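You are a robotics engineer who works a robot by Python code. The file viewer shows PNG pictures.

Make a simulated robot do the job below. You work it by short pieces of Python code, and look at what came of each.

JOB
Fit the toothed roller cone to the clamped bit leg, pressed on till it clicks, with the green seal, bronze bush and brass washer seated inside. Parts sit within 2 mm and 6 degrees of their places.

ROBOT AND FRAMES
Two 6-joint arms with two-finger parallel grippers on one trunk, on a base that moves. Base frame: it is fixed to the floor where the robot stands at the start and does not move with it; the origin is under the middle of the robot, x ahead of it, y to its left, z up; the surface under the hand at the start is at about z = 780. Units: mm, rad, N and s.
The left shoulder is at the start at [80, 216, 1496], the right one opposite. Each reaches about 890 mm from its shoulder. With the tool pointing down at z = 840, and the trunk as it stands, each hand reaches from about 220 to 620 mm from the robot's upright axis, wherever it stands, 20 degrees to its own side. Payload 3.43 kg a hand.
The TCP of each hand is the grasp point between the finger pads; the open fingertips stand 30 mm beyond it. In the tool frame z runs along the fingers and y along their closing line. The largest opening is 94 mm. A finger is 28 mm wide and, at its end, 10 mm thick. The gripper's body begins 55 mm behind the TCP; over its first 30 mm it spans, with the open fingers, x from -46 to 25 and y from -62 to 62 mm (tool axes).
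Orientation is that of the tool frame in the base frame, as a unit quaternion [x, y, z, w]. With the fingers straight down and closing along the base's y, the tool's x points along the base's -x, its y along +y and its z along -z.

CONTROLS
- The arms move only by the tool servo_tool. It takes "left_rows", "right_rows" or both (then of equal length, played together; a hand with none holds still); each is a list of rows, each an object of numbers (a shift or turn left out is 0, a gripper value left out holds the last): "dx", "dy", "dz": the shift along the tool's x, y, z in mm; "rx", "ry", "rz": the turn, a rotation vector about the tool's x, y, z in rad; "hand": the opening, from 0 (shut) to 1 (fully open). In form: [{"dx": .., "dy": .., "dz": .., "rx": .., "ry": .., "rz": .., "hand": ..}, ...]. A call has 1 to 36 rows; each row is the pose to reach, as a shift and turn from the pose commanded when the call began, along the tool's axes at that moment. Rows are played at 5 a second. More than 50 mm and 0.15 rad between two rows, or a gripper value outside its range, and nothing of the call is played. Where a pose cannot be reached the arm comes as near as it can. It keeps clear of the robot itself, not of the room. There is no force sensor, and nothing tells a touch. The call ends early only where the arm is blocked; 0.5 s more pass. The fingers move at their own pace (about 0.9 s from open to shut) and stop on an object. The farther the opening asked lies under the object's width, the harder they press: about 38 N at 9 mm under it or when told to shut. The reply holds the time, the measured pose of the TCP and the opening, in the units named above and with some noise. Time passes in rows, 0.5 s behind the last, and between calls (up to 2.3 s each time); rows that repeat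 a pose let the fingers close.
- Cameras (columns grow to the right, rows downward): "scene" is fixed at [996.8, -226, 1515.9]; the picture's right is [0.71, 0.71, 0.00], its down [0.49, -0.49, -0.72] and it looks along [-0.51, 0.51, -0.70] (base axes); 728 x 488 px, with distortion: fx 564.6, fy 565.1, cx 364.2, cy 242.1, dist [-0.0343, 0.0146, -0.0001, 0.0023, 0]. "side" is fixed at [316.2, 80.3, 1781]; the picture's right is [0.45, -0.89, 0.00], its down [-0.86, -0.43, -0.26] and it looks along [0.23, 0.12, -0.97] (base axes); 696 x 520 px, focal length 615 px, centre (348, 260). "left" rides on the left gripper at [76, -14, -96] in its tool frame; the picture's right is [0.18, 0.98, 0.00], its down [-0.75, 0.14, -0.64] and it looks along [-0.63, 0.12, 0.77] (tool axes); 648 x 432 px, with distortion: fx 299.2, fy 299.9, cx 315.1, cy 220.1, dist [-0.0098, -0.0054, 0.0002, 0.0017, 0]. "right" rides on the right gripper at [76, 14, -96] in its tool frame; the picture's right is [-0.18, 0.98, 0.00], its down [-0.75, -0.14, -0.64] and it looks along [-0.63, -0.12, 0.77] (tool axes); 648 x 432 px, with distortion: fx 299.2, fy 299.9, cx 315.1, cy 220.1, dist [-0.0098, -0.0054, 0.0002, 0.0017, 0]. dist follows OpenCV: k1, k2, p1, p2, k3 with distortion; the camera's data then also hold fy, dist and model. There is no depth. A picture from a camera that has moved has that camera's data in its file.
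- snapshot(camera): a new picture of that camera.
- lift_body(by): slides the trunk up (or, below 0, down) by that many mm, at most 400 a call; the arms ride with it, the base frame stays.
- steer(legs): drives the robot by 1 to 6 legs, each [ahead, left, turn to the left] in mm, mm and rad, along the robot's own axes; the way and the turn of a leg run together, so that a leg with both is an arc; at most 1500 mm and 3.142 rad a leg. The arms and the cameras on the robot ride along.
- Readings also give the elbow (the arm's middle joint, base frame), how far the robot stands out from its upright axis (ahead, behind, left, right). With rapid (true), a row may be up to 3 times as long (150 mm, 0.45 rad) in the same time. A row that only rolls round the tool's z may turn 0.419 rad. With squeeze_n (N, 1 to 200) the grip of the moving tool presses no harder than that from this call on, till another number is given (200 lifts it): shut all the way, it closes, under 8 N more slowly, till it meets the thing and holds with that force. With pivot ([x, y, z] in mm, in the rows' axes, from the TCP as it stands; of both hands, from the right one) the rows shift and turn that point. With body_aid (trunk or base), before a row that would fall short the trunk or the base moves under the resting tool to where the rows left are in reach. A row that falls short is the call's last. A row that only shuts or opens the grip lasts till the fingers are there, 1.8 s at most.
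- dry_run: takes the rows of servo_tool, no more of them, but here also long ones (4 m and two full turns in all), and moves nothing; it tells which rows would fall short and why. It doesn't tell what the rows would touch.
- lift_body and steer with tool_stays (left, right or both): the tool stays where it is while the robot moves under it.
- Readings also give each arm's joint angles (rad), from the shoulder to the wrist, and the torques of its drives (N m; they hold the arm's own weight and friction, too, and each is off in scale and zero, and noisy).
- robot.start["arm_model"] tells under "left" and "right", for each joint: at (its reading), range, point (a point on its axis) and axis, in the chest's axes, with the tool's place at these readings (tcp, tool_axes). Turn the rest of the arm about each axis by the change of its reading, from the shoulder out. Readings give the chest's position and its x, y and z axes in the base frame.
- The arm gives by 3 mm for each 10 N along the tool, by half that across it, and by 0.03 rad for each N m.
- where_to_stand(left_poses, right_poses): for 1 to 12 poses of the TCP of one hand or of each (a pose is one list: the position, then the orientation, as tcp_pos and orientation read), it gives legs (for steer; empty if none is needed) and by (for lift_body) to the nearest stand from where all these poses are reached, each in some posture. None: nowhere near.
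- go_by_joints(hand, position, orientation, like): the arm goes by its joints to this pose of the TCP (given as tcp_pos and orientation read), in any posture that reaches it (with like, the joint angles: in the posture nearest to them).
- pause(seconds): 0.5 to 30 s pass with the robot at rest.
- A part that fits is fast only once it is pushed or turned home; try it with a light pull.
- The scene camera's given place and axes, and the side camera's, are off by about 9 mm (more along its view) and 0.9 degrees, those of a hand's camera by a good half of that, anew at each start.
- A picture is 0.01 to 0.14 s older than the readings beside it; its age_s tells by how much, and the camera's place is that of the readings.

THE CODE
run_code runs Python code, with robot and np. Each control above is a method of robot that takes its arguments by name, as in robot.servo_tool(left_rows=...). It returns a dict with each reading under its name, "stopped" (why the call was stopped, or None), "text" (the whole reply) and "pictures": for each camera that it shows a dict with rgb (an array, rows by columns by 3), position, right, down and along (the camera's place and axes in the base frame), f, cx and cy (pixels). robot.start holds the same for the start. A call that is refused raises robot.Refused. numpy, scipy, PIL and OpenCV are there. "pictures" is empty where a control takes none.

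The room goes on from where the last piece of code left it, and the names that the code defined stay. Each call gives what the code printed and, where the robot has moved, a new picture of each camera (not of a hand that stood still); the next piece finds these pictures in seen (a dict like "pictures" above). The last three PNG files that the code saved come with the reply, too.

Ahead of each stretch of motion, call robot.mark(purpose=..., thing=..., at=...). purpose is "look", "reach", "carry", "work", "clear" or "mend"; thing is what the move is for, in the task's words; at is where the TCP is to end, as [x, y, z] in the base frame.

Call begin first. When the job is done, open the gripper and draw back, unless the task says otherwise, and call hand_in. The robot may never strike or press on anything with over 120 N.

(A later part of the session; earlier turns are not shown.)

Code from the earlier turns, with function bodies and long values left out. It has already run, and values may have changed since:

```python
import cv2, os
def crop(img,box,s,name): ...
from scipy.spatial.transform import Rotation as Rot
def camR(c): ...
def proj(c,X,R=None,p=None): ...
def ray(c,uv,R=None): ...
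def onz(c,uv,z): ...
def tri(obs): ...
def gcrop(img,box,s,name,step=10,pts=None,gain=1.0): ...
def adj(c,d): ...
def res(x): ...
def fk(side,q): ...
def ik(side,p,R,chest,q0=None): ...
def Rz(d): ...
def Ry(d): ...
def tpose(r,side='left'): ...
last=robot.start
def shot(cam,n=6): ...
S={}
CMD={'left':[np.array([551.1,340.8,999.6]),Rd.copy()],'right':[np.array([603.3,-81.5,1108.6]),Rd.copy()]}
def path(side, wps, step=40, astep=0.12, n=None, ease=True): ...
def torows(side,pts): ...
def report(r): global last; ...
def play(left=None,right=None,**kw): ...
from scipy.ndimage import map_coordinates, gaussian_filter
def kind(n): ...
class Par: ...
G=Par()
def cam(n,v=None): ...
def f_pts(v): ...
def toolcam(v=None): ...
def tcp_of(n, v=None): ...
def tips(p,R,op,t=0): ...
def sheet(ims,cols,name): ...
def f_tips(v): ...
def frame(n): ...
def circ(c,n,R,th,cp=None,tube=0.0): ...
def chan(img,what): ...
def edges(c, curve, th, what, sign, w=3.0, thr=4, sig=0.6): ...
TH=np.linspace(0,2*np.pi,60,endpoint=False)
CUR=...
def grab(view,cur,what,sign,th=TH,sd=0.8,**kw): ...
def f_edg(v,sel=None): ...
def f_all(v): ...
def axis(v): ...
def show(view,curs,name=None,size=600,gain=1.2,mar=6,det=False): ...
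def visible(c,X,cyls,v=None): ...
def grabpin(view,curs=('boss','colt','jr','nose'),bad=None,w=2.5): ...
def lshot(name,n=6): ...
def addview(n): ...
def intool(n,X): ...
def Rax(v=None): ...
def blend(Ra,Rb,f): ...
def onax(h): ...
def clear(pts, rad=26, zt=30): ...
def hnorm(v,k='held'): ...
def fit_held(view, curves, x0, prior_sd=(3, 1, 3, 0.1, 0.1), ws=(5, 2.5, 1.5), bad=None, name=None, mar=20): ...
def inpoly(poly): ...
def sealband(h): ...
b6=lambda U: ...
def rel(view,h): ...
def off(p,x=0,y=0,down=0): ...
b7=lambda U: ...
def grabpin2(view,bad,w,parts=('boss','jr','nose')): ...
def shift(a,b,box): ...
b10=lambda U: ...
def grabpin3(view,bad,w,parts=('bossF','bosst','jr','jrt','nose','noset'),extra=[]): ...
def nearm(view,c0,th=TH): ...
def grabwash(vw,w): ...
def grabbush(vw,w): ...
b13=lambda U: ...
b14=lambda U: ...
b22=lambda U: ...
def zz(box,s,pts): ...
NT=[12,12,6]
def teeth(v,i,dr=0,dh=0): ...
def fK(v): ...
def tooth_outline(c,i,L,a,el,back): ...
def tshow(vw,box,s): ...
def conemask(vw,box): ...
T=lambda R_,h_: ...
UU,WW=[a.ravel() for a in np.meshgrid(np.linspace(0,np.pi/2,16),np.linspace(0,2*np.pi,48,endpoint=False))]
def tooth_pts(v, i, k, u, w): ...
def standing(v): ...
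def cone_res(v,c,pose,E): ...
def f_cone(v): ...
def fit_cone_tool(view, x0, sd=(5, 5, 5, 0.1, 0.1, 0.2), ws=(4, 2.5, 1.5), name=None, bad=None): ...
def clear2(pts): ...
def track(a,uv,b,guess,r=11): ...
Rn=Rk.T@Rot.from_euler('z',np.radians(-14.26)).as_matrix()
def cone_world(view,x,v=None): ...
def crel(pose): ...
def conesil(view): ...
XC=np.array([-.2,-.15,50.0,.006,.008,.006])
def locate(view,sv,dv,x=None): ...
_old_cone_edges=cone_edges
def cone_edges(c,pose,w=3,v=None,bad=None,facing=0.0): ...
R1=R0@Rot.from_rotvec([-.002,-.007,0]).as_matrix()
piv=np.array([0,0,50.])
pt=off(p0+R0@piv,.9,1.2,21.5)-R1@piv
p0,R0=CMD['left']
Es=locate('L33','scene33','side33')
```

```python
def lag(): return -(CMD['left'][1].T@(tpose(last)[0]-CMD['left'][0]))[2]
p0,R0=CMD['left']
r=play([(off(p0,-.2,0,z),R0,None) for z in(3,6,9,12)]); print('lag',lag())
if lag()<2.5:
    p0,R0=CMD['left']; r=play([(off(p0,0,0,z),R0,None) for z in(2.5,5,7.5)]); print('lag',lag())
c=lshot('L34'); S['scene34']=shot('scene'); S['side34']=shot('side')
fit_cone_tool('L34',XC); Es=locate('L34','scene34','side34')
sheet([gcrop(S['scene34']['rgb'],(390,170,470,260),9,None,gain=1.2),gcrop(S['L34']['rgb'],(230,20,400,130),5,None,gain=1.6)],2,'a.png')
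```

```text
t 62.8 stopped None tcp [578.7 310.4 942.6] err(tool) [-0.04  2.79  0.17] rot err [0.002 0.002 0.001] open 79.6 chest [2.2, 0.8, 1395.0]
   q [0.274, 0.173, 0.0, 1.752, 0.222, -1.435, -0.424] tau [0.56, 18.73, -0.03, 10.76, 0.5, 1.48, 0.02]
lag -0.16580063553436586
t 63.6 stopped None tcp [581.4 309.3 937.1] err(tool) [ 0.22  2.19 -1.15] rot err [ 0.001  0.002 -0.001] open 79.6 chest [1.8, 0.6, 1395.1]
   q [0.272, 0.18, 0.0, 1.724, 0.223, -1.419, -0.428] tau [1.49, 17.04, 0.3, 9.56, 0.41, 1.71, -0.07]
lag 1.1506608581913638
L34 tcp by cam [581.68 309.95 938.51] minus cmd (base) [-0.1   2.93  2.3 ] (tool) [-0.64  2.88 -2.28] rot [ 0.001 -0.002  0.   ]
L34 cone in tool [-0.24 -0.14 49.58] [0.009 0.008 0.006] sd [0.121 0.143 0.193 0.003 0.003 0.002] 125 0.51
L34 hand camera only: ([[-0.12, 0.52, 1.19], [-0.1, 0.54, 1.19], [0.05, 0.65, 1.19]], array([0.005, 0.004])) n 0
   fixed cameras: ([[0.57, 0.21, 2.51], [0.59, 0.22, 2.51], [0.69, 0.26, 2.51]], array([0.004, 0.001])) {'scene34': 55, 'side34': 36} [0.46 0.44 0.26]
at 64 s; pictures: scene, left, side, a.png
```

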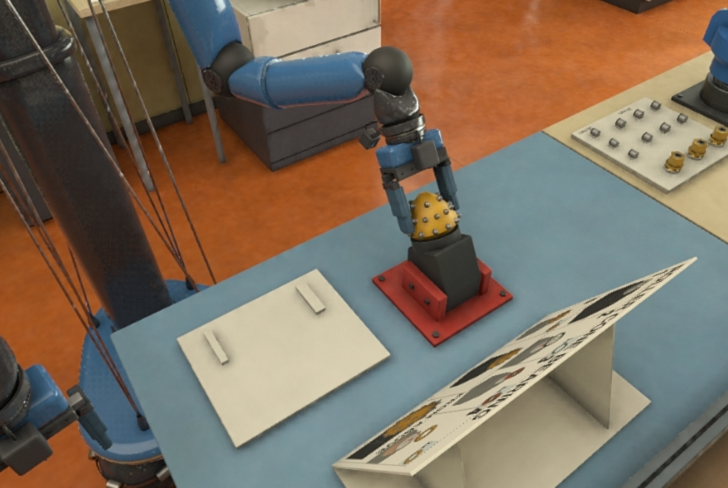

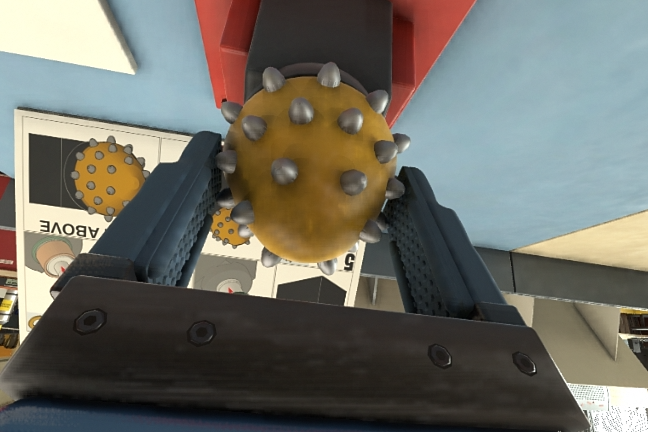

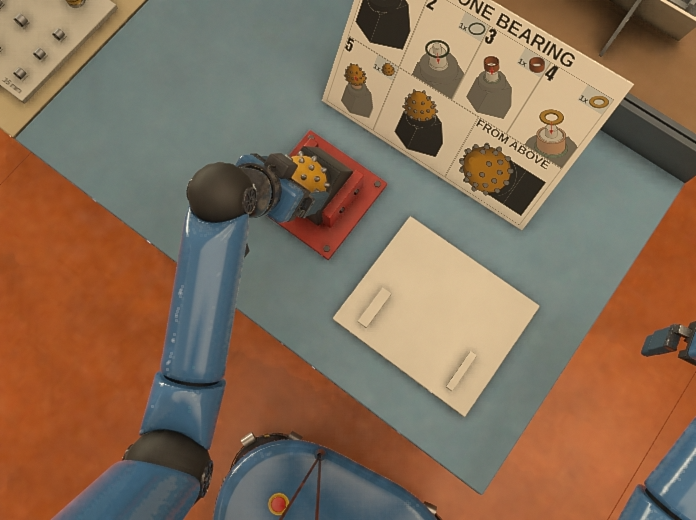

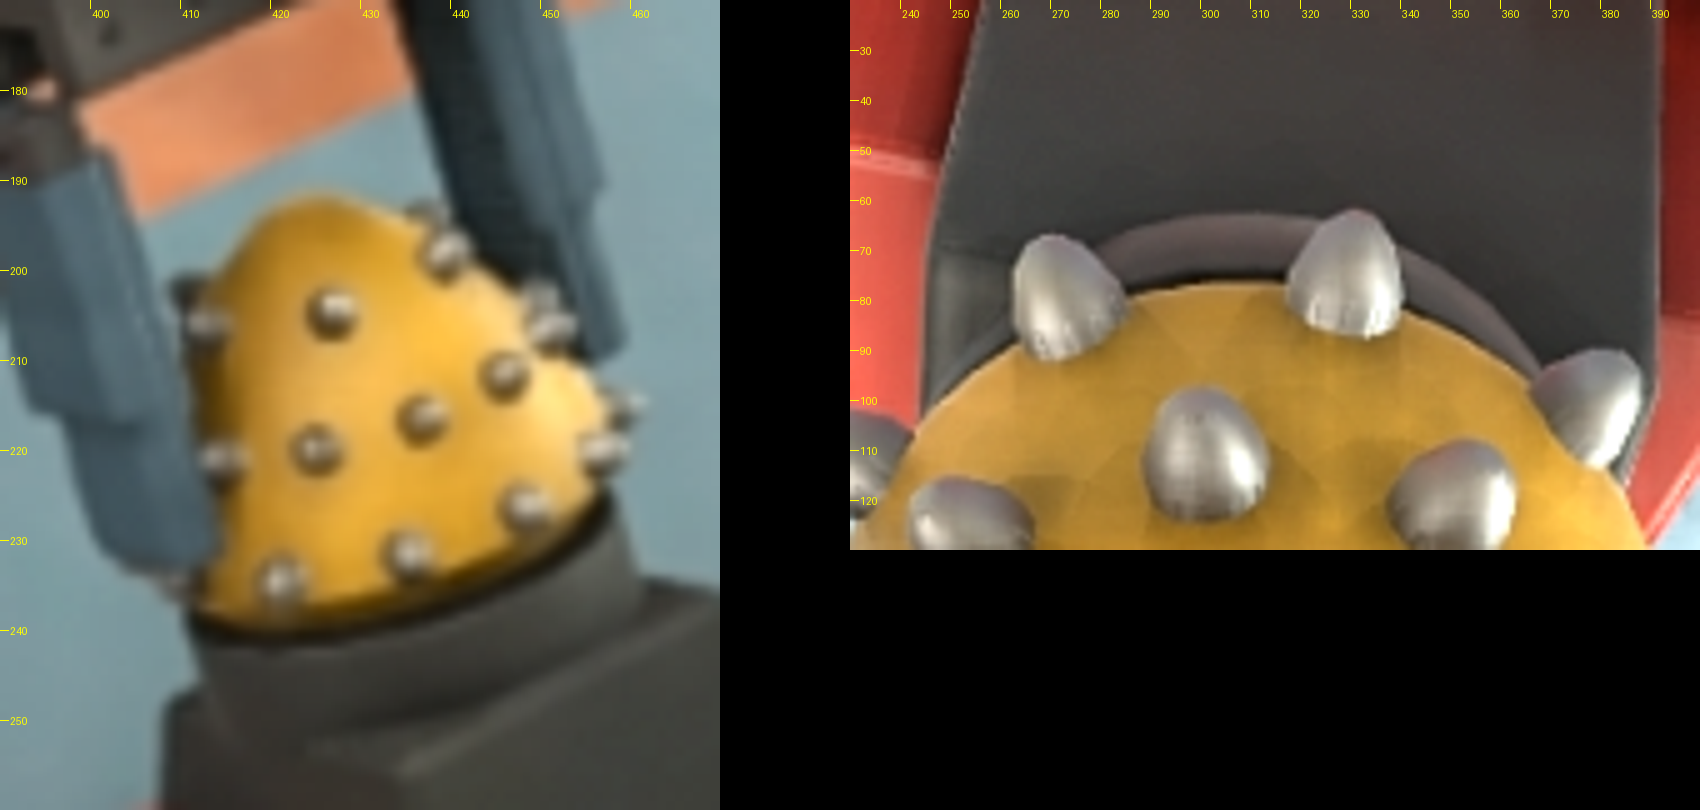

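```python
p0,R0=CMD['left']; PSEAT=p0.copy()
r=play([(off(p0,0,0,z),R0,None) for z in(3,6,9,11)]); print('lag',lag())
c=lshot('L35'); S['scene35']=shot('scene'); S['side35']=shot('side')
fit_cone_tool('L35',XC)
def cshift(a,b):
    s,cc=shift(a,b,(418,198,452,236)); u=proj(cam('scene3'),[onax(25),onax(24)]); d=u[1]-u[0]; print('cone moved',s,cc,'-> mm down the axis',(s@d/(d@d)).round(2))
cshift('scene33','scene34') if False else None
cshift('scene34','scene35'); print('hand cam: leg',shift('L34','L35',(215,15,262,62)),'cone',shift('L34','L35',(265,90,375,200)))
sheet([gcrop(S[k]['rgb'],(395,180,470,255),11,None,gain=1.3) for k in('scene34','scene35')],2,'a.png')
```

```text
t 64.9 stopped None tcp [583.4 308.2 937.2] err(tool) [ -1.83   1.5  -11.14] rot err [ 0.004 -0.     0.   ] open 79.6 chest [-2.6, -0.6, 1395.5]
   q [0.271, 0.188, 0.0, 1.705, 0.225, -1.408, -0.429] tau [-0.04, 13.8, -0.02, 5.35, 0.11, 1.94, -0.05]
lag 11.13843096577623
L35 tcp by cam [582.44 309.03 936.52] minus cmd (base) [-4.75  2.97  9.84] (tool) [ -0.54   2.14 -11.11] rot [ 0.003 -0.002 -0.   ]
L35 cone in tool [ 0.1  -0.2  49.81] [0.01  0.021 0.007] sd [0.121 0.136 0.196 0.003 0.003 0.002] 125 0.5
cone moved [0.31 1.08] 0.991 -> mm down the axis 1.86
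hand cam: leg (array([ 0.34, -0.45]), 0.994) cone (array([0.01, 0.57]), 0.979)
at 65 s; pictures: scene, side, a.png
```

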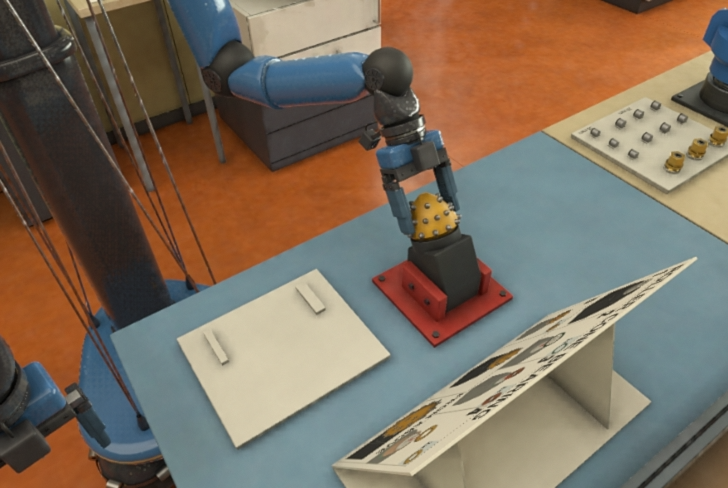

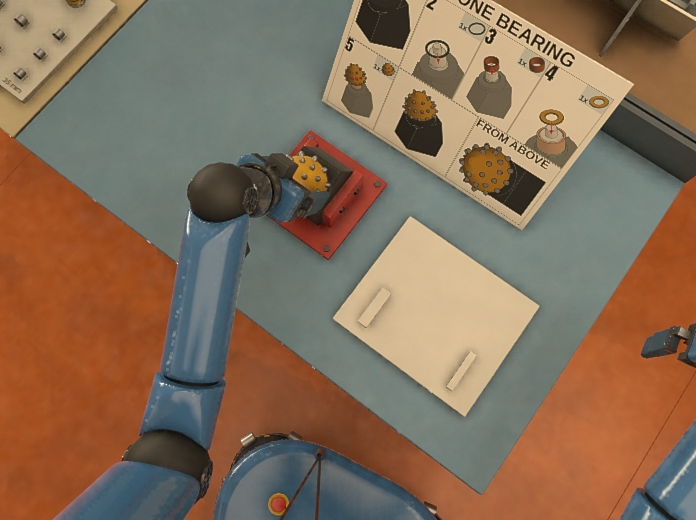

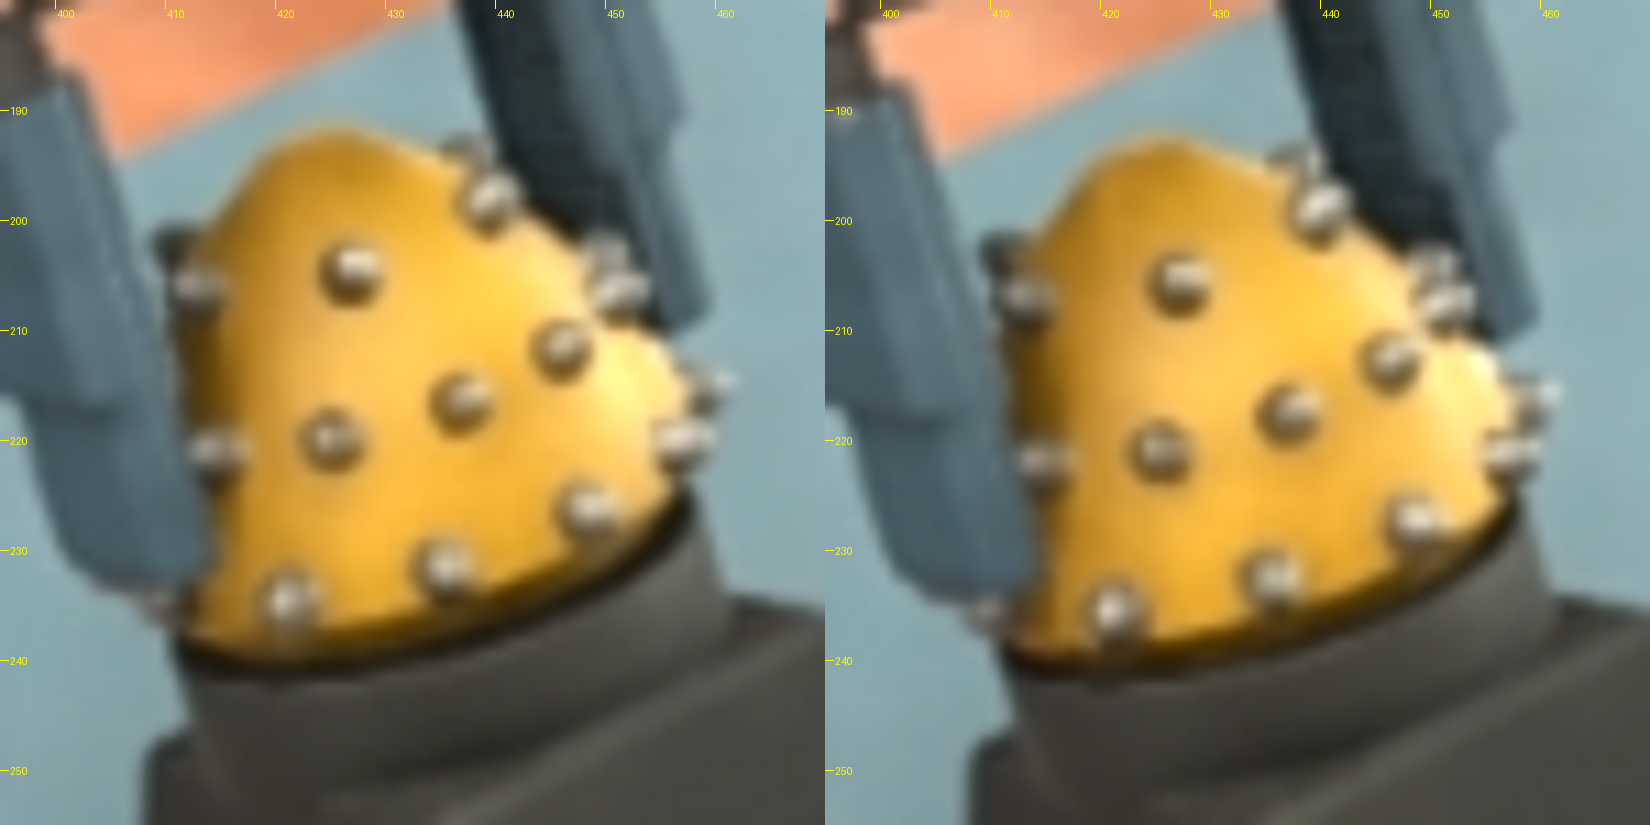

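```python
p0,R0=CMD['left']
r=play([(off(p0,0,0,-z),R0,None) for z in(4,8,12,14.7)]); print('lag',lag())
c=lshot('L36'); S['scene36']=shot('scene'); S['side36']=shot('side')
cshift('scene35','scene36'); print('hand cam: leg',shift('L35','L36',(215,15,262,62)),'cone',shift('L35','L36',(265,90,375,200)))
sheet([gcrop(S[k]['rgb'],(395,180,470,255),11,None,gain=1.3) for k in('scene35','scene36')],2,'a.png')
```

```text
t 66.0 stopped None tcp [583.4 308.2 937.2] err(tool) [-1.65  1.44  3.56] rot err [ 0.004 -0.     0.   ] open 79.6 chest [3.9, 1.4, 1394.7]
   q [0.272, 0.175, 0.0, 1.733, 0.225, -1.419, -0.428] tau [1.24, 17.85, 0.34, 11.38, 0.51, 0.85, -0.08]
lag -3.5603930499428733
L36 tcp by cam [582.34 309.1  936.53] minus cmd (base) [ 2.37  1.77 -2.89] (tool) [-0.28  2.14  3.52] rot [ 0.004 -0.002 -0.   ]
cone moved [-0.01  0.01] 0.999 -> mm down the axis 0.01
hand cam: leg (array([0.05, 0.05]), 0.999) cone (array([-0.02, -0.06]), 0.989)
at 66 s; pictures: scene, right, side, a.png
```

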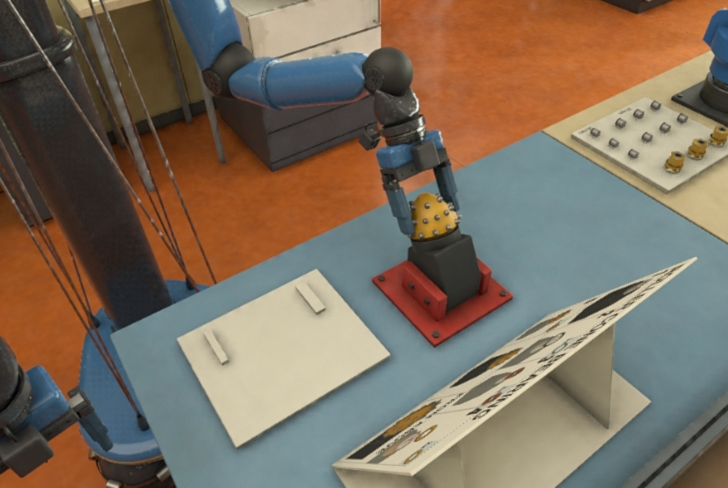

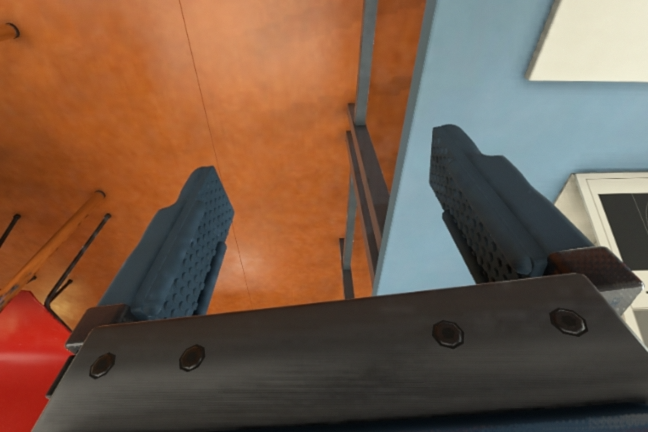

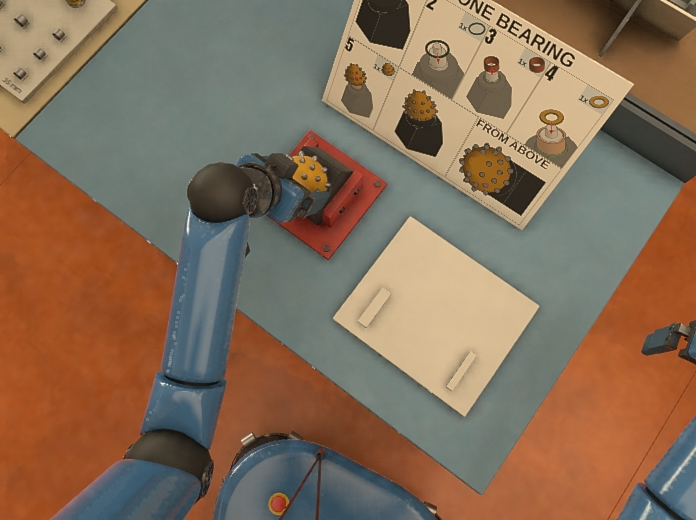

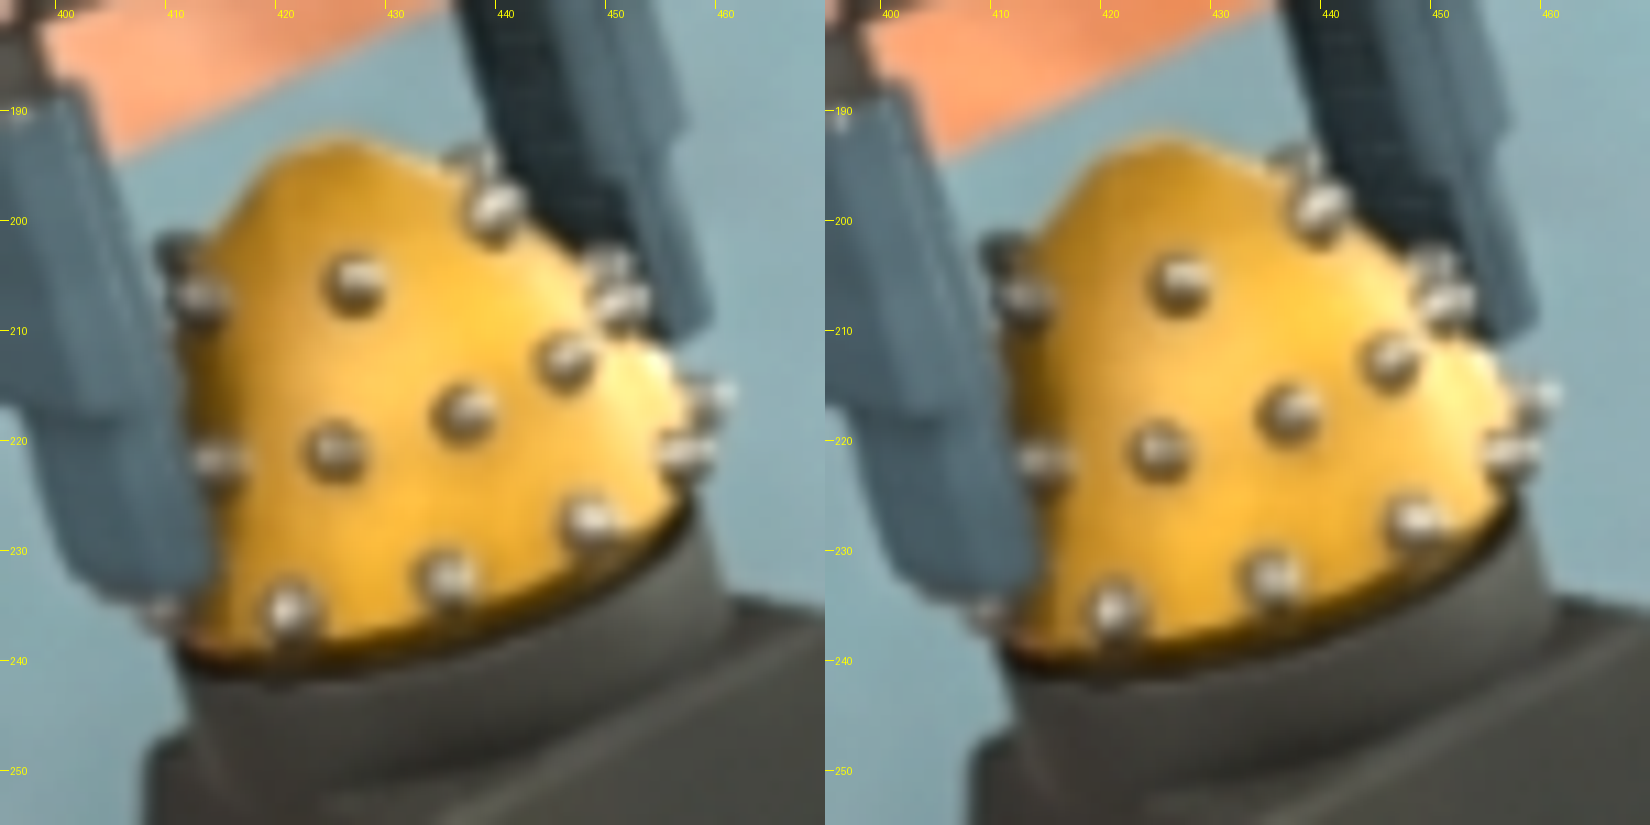

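```python
p0,R0=CMD['left']; pa=off(p0,0,0,4)
robot.mark(purpose='clear',thing='toothed roller cone',at=onax(155).tolist())
L=[(pa,R0,0.0),(pa,R0,1.0)]+[(off(pa,0,0,-z),R0,1.0) for z in(6,22,48,76,96,105)]
r=play(L); c=lshot('L37'); S['scene37']=shot('scene'); S['side37']=shot('side')
cshift('scene36','scene37')
H=Par(); H.add('d',np.zeros(6),[3,3,3,.03,.03,.1]); P0=(onax(.7),Rax()@Rn); pose=lambda d:(P0[0]+d[:3],Rot.from_rotvec(d[3:]).as_matrix()@P0[1])
for w in(2,1.5,1.2):
    Es={k:cone_edges(cam(k),pose(H.v['d']),w=w*(2 if k=='L37' else 1),facing=.3) for k in('scene37','side37','L37')}; Es={k:E for k,E in Es.items() if len(E)}
    H.solve(lambda v:np.concatenate([cone_res(G.v,cam(k),pose(v['d']),E)/(1.5 if k=='L37' else .5) for k,E in Es.items()]))
print('cone against the pin:',crel(pose(H.v['d'])),'spin deg',np.degrees(H.v['d'][3:]@axis(G.v)).round(1),{k:len(E) for k,E in Es.items()})
print('tray/sheet unmoved',shift('scene3','scene37',(372,340,400,368)),shift('scene3','scene37',(325,440,380,480)))
sheet([gcrop(S['scene37']['rgb'],(395,180,475,260),9,None,gain=1.3),gcrop(S['L37']['rgb'],(235,20,385,180),5,None,gain=1.3)],2,'a.png')
```

```text
t 69.5 stopped None tcp [ 529.8  320.2 1028.7] err(tool) [ 0.23  3.87 -2.13] rot err [ 0.004 -0.     0.   ] open 94.0 chest [-0.0, -0.1, 1395.5]
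   q [0.337, 0.154, 0.0, 2.066, 0.257, -1.738, -0.408] tau [0.1, 12.35, 0.51, 5.36, 0.12, 0.37, 0.0]
L37 tcp by cam [ 528.65  319.29 1029.26] minus cmd (base) [-1.73  3.12  2.29] (tool) [ 0.78  2.78 -3.11] rot [ 0.004 -0.002 -0.002]
cone moved [ 0.05 -0.19] 0.807 -> mm down the axis -0.28
cone against the pin: ([[-0.12, 0.13, 1.45], [-0.14, 0.1, 1.45], [-0.23, -0.05, 1.45]], array([-0.003, -0.005])) spin deg -0.4 {'scene37': 65, 'side37': 72, 'L37': 127}
tray/sheet unmoved (array([ 0.02, -0.06]), 0.999) (array([ 0.01, -0.01]), 0.999)
at 70 s; pictures: scene, left, side, a.png
```

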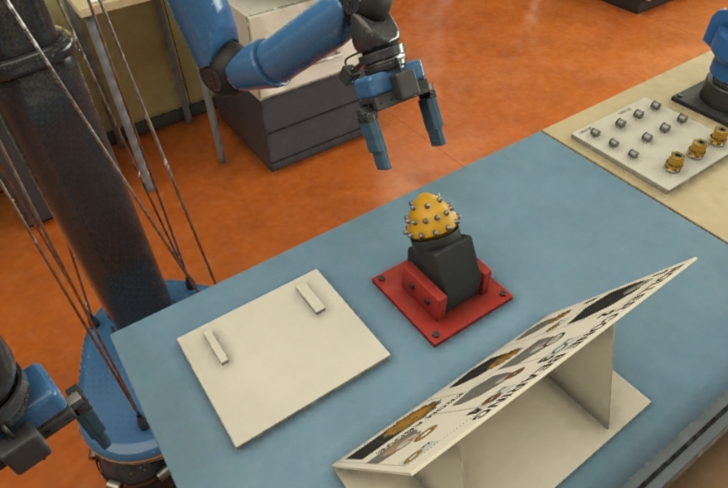

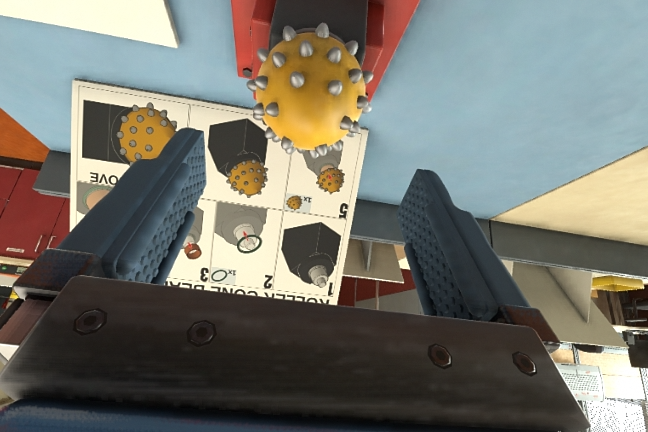

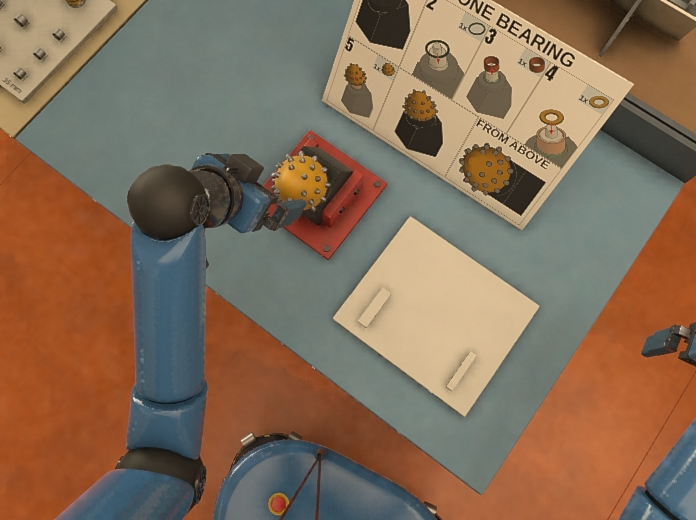

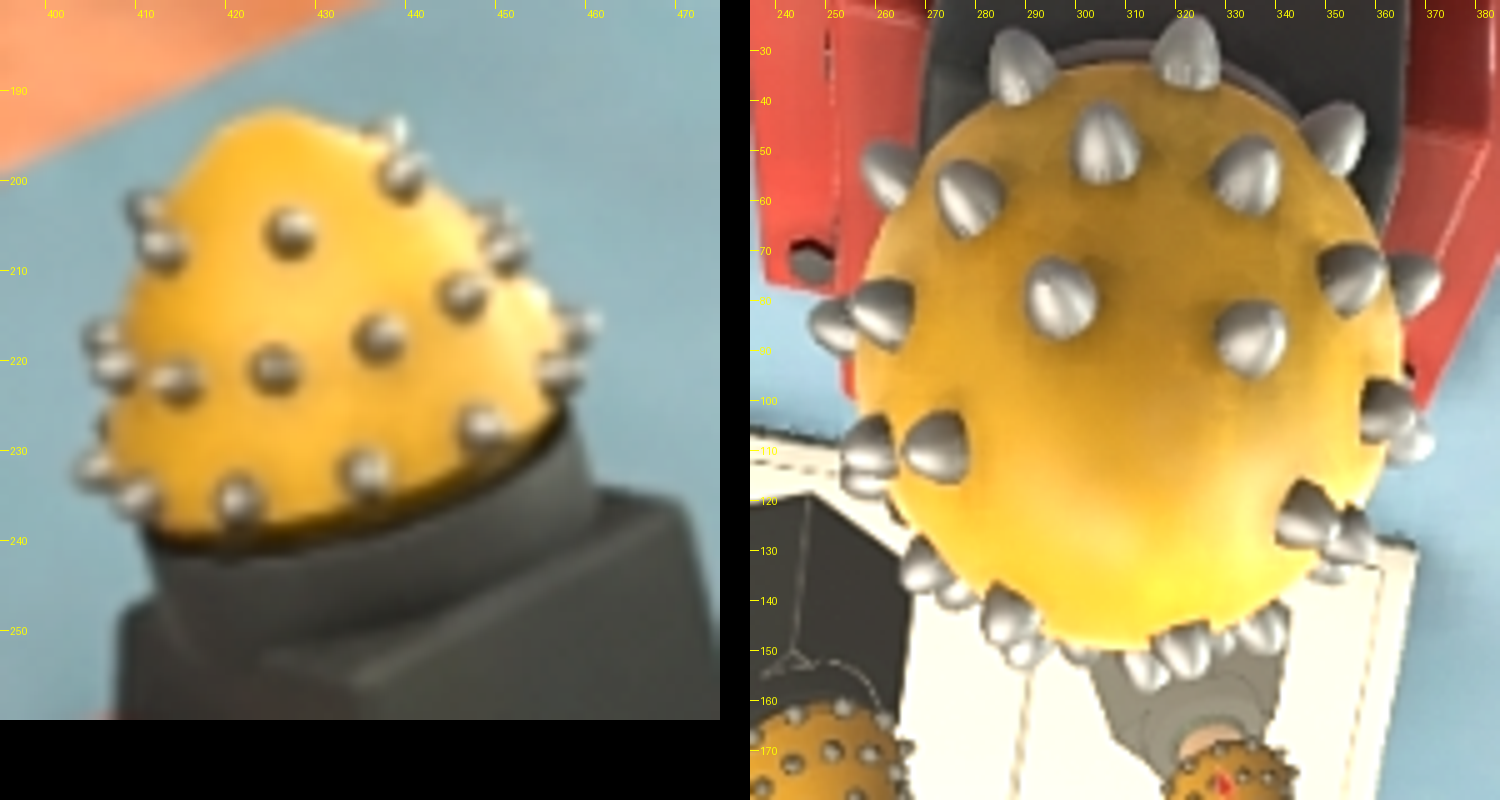

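Request:
hand_in()

```text
Handed in.
```

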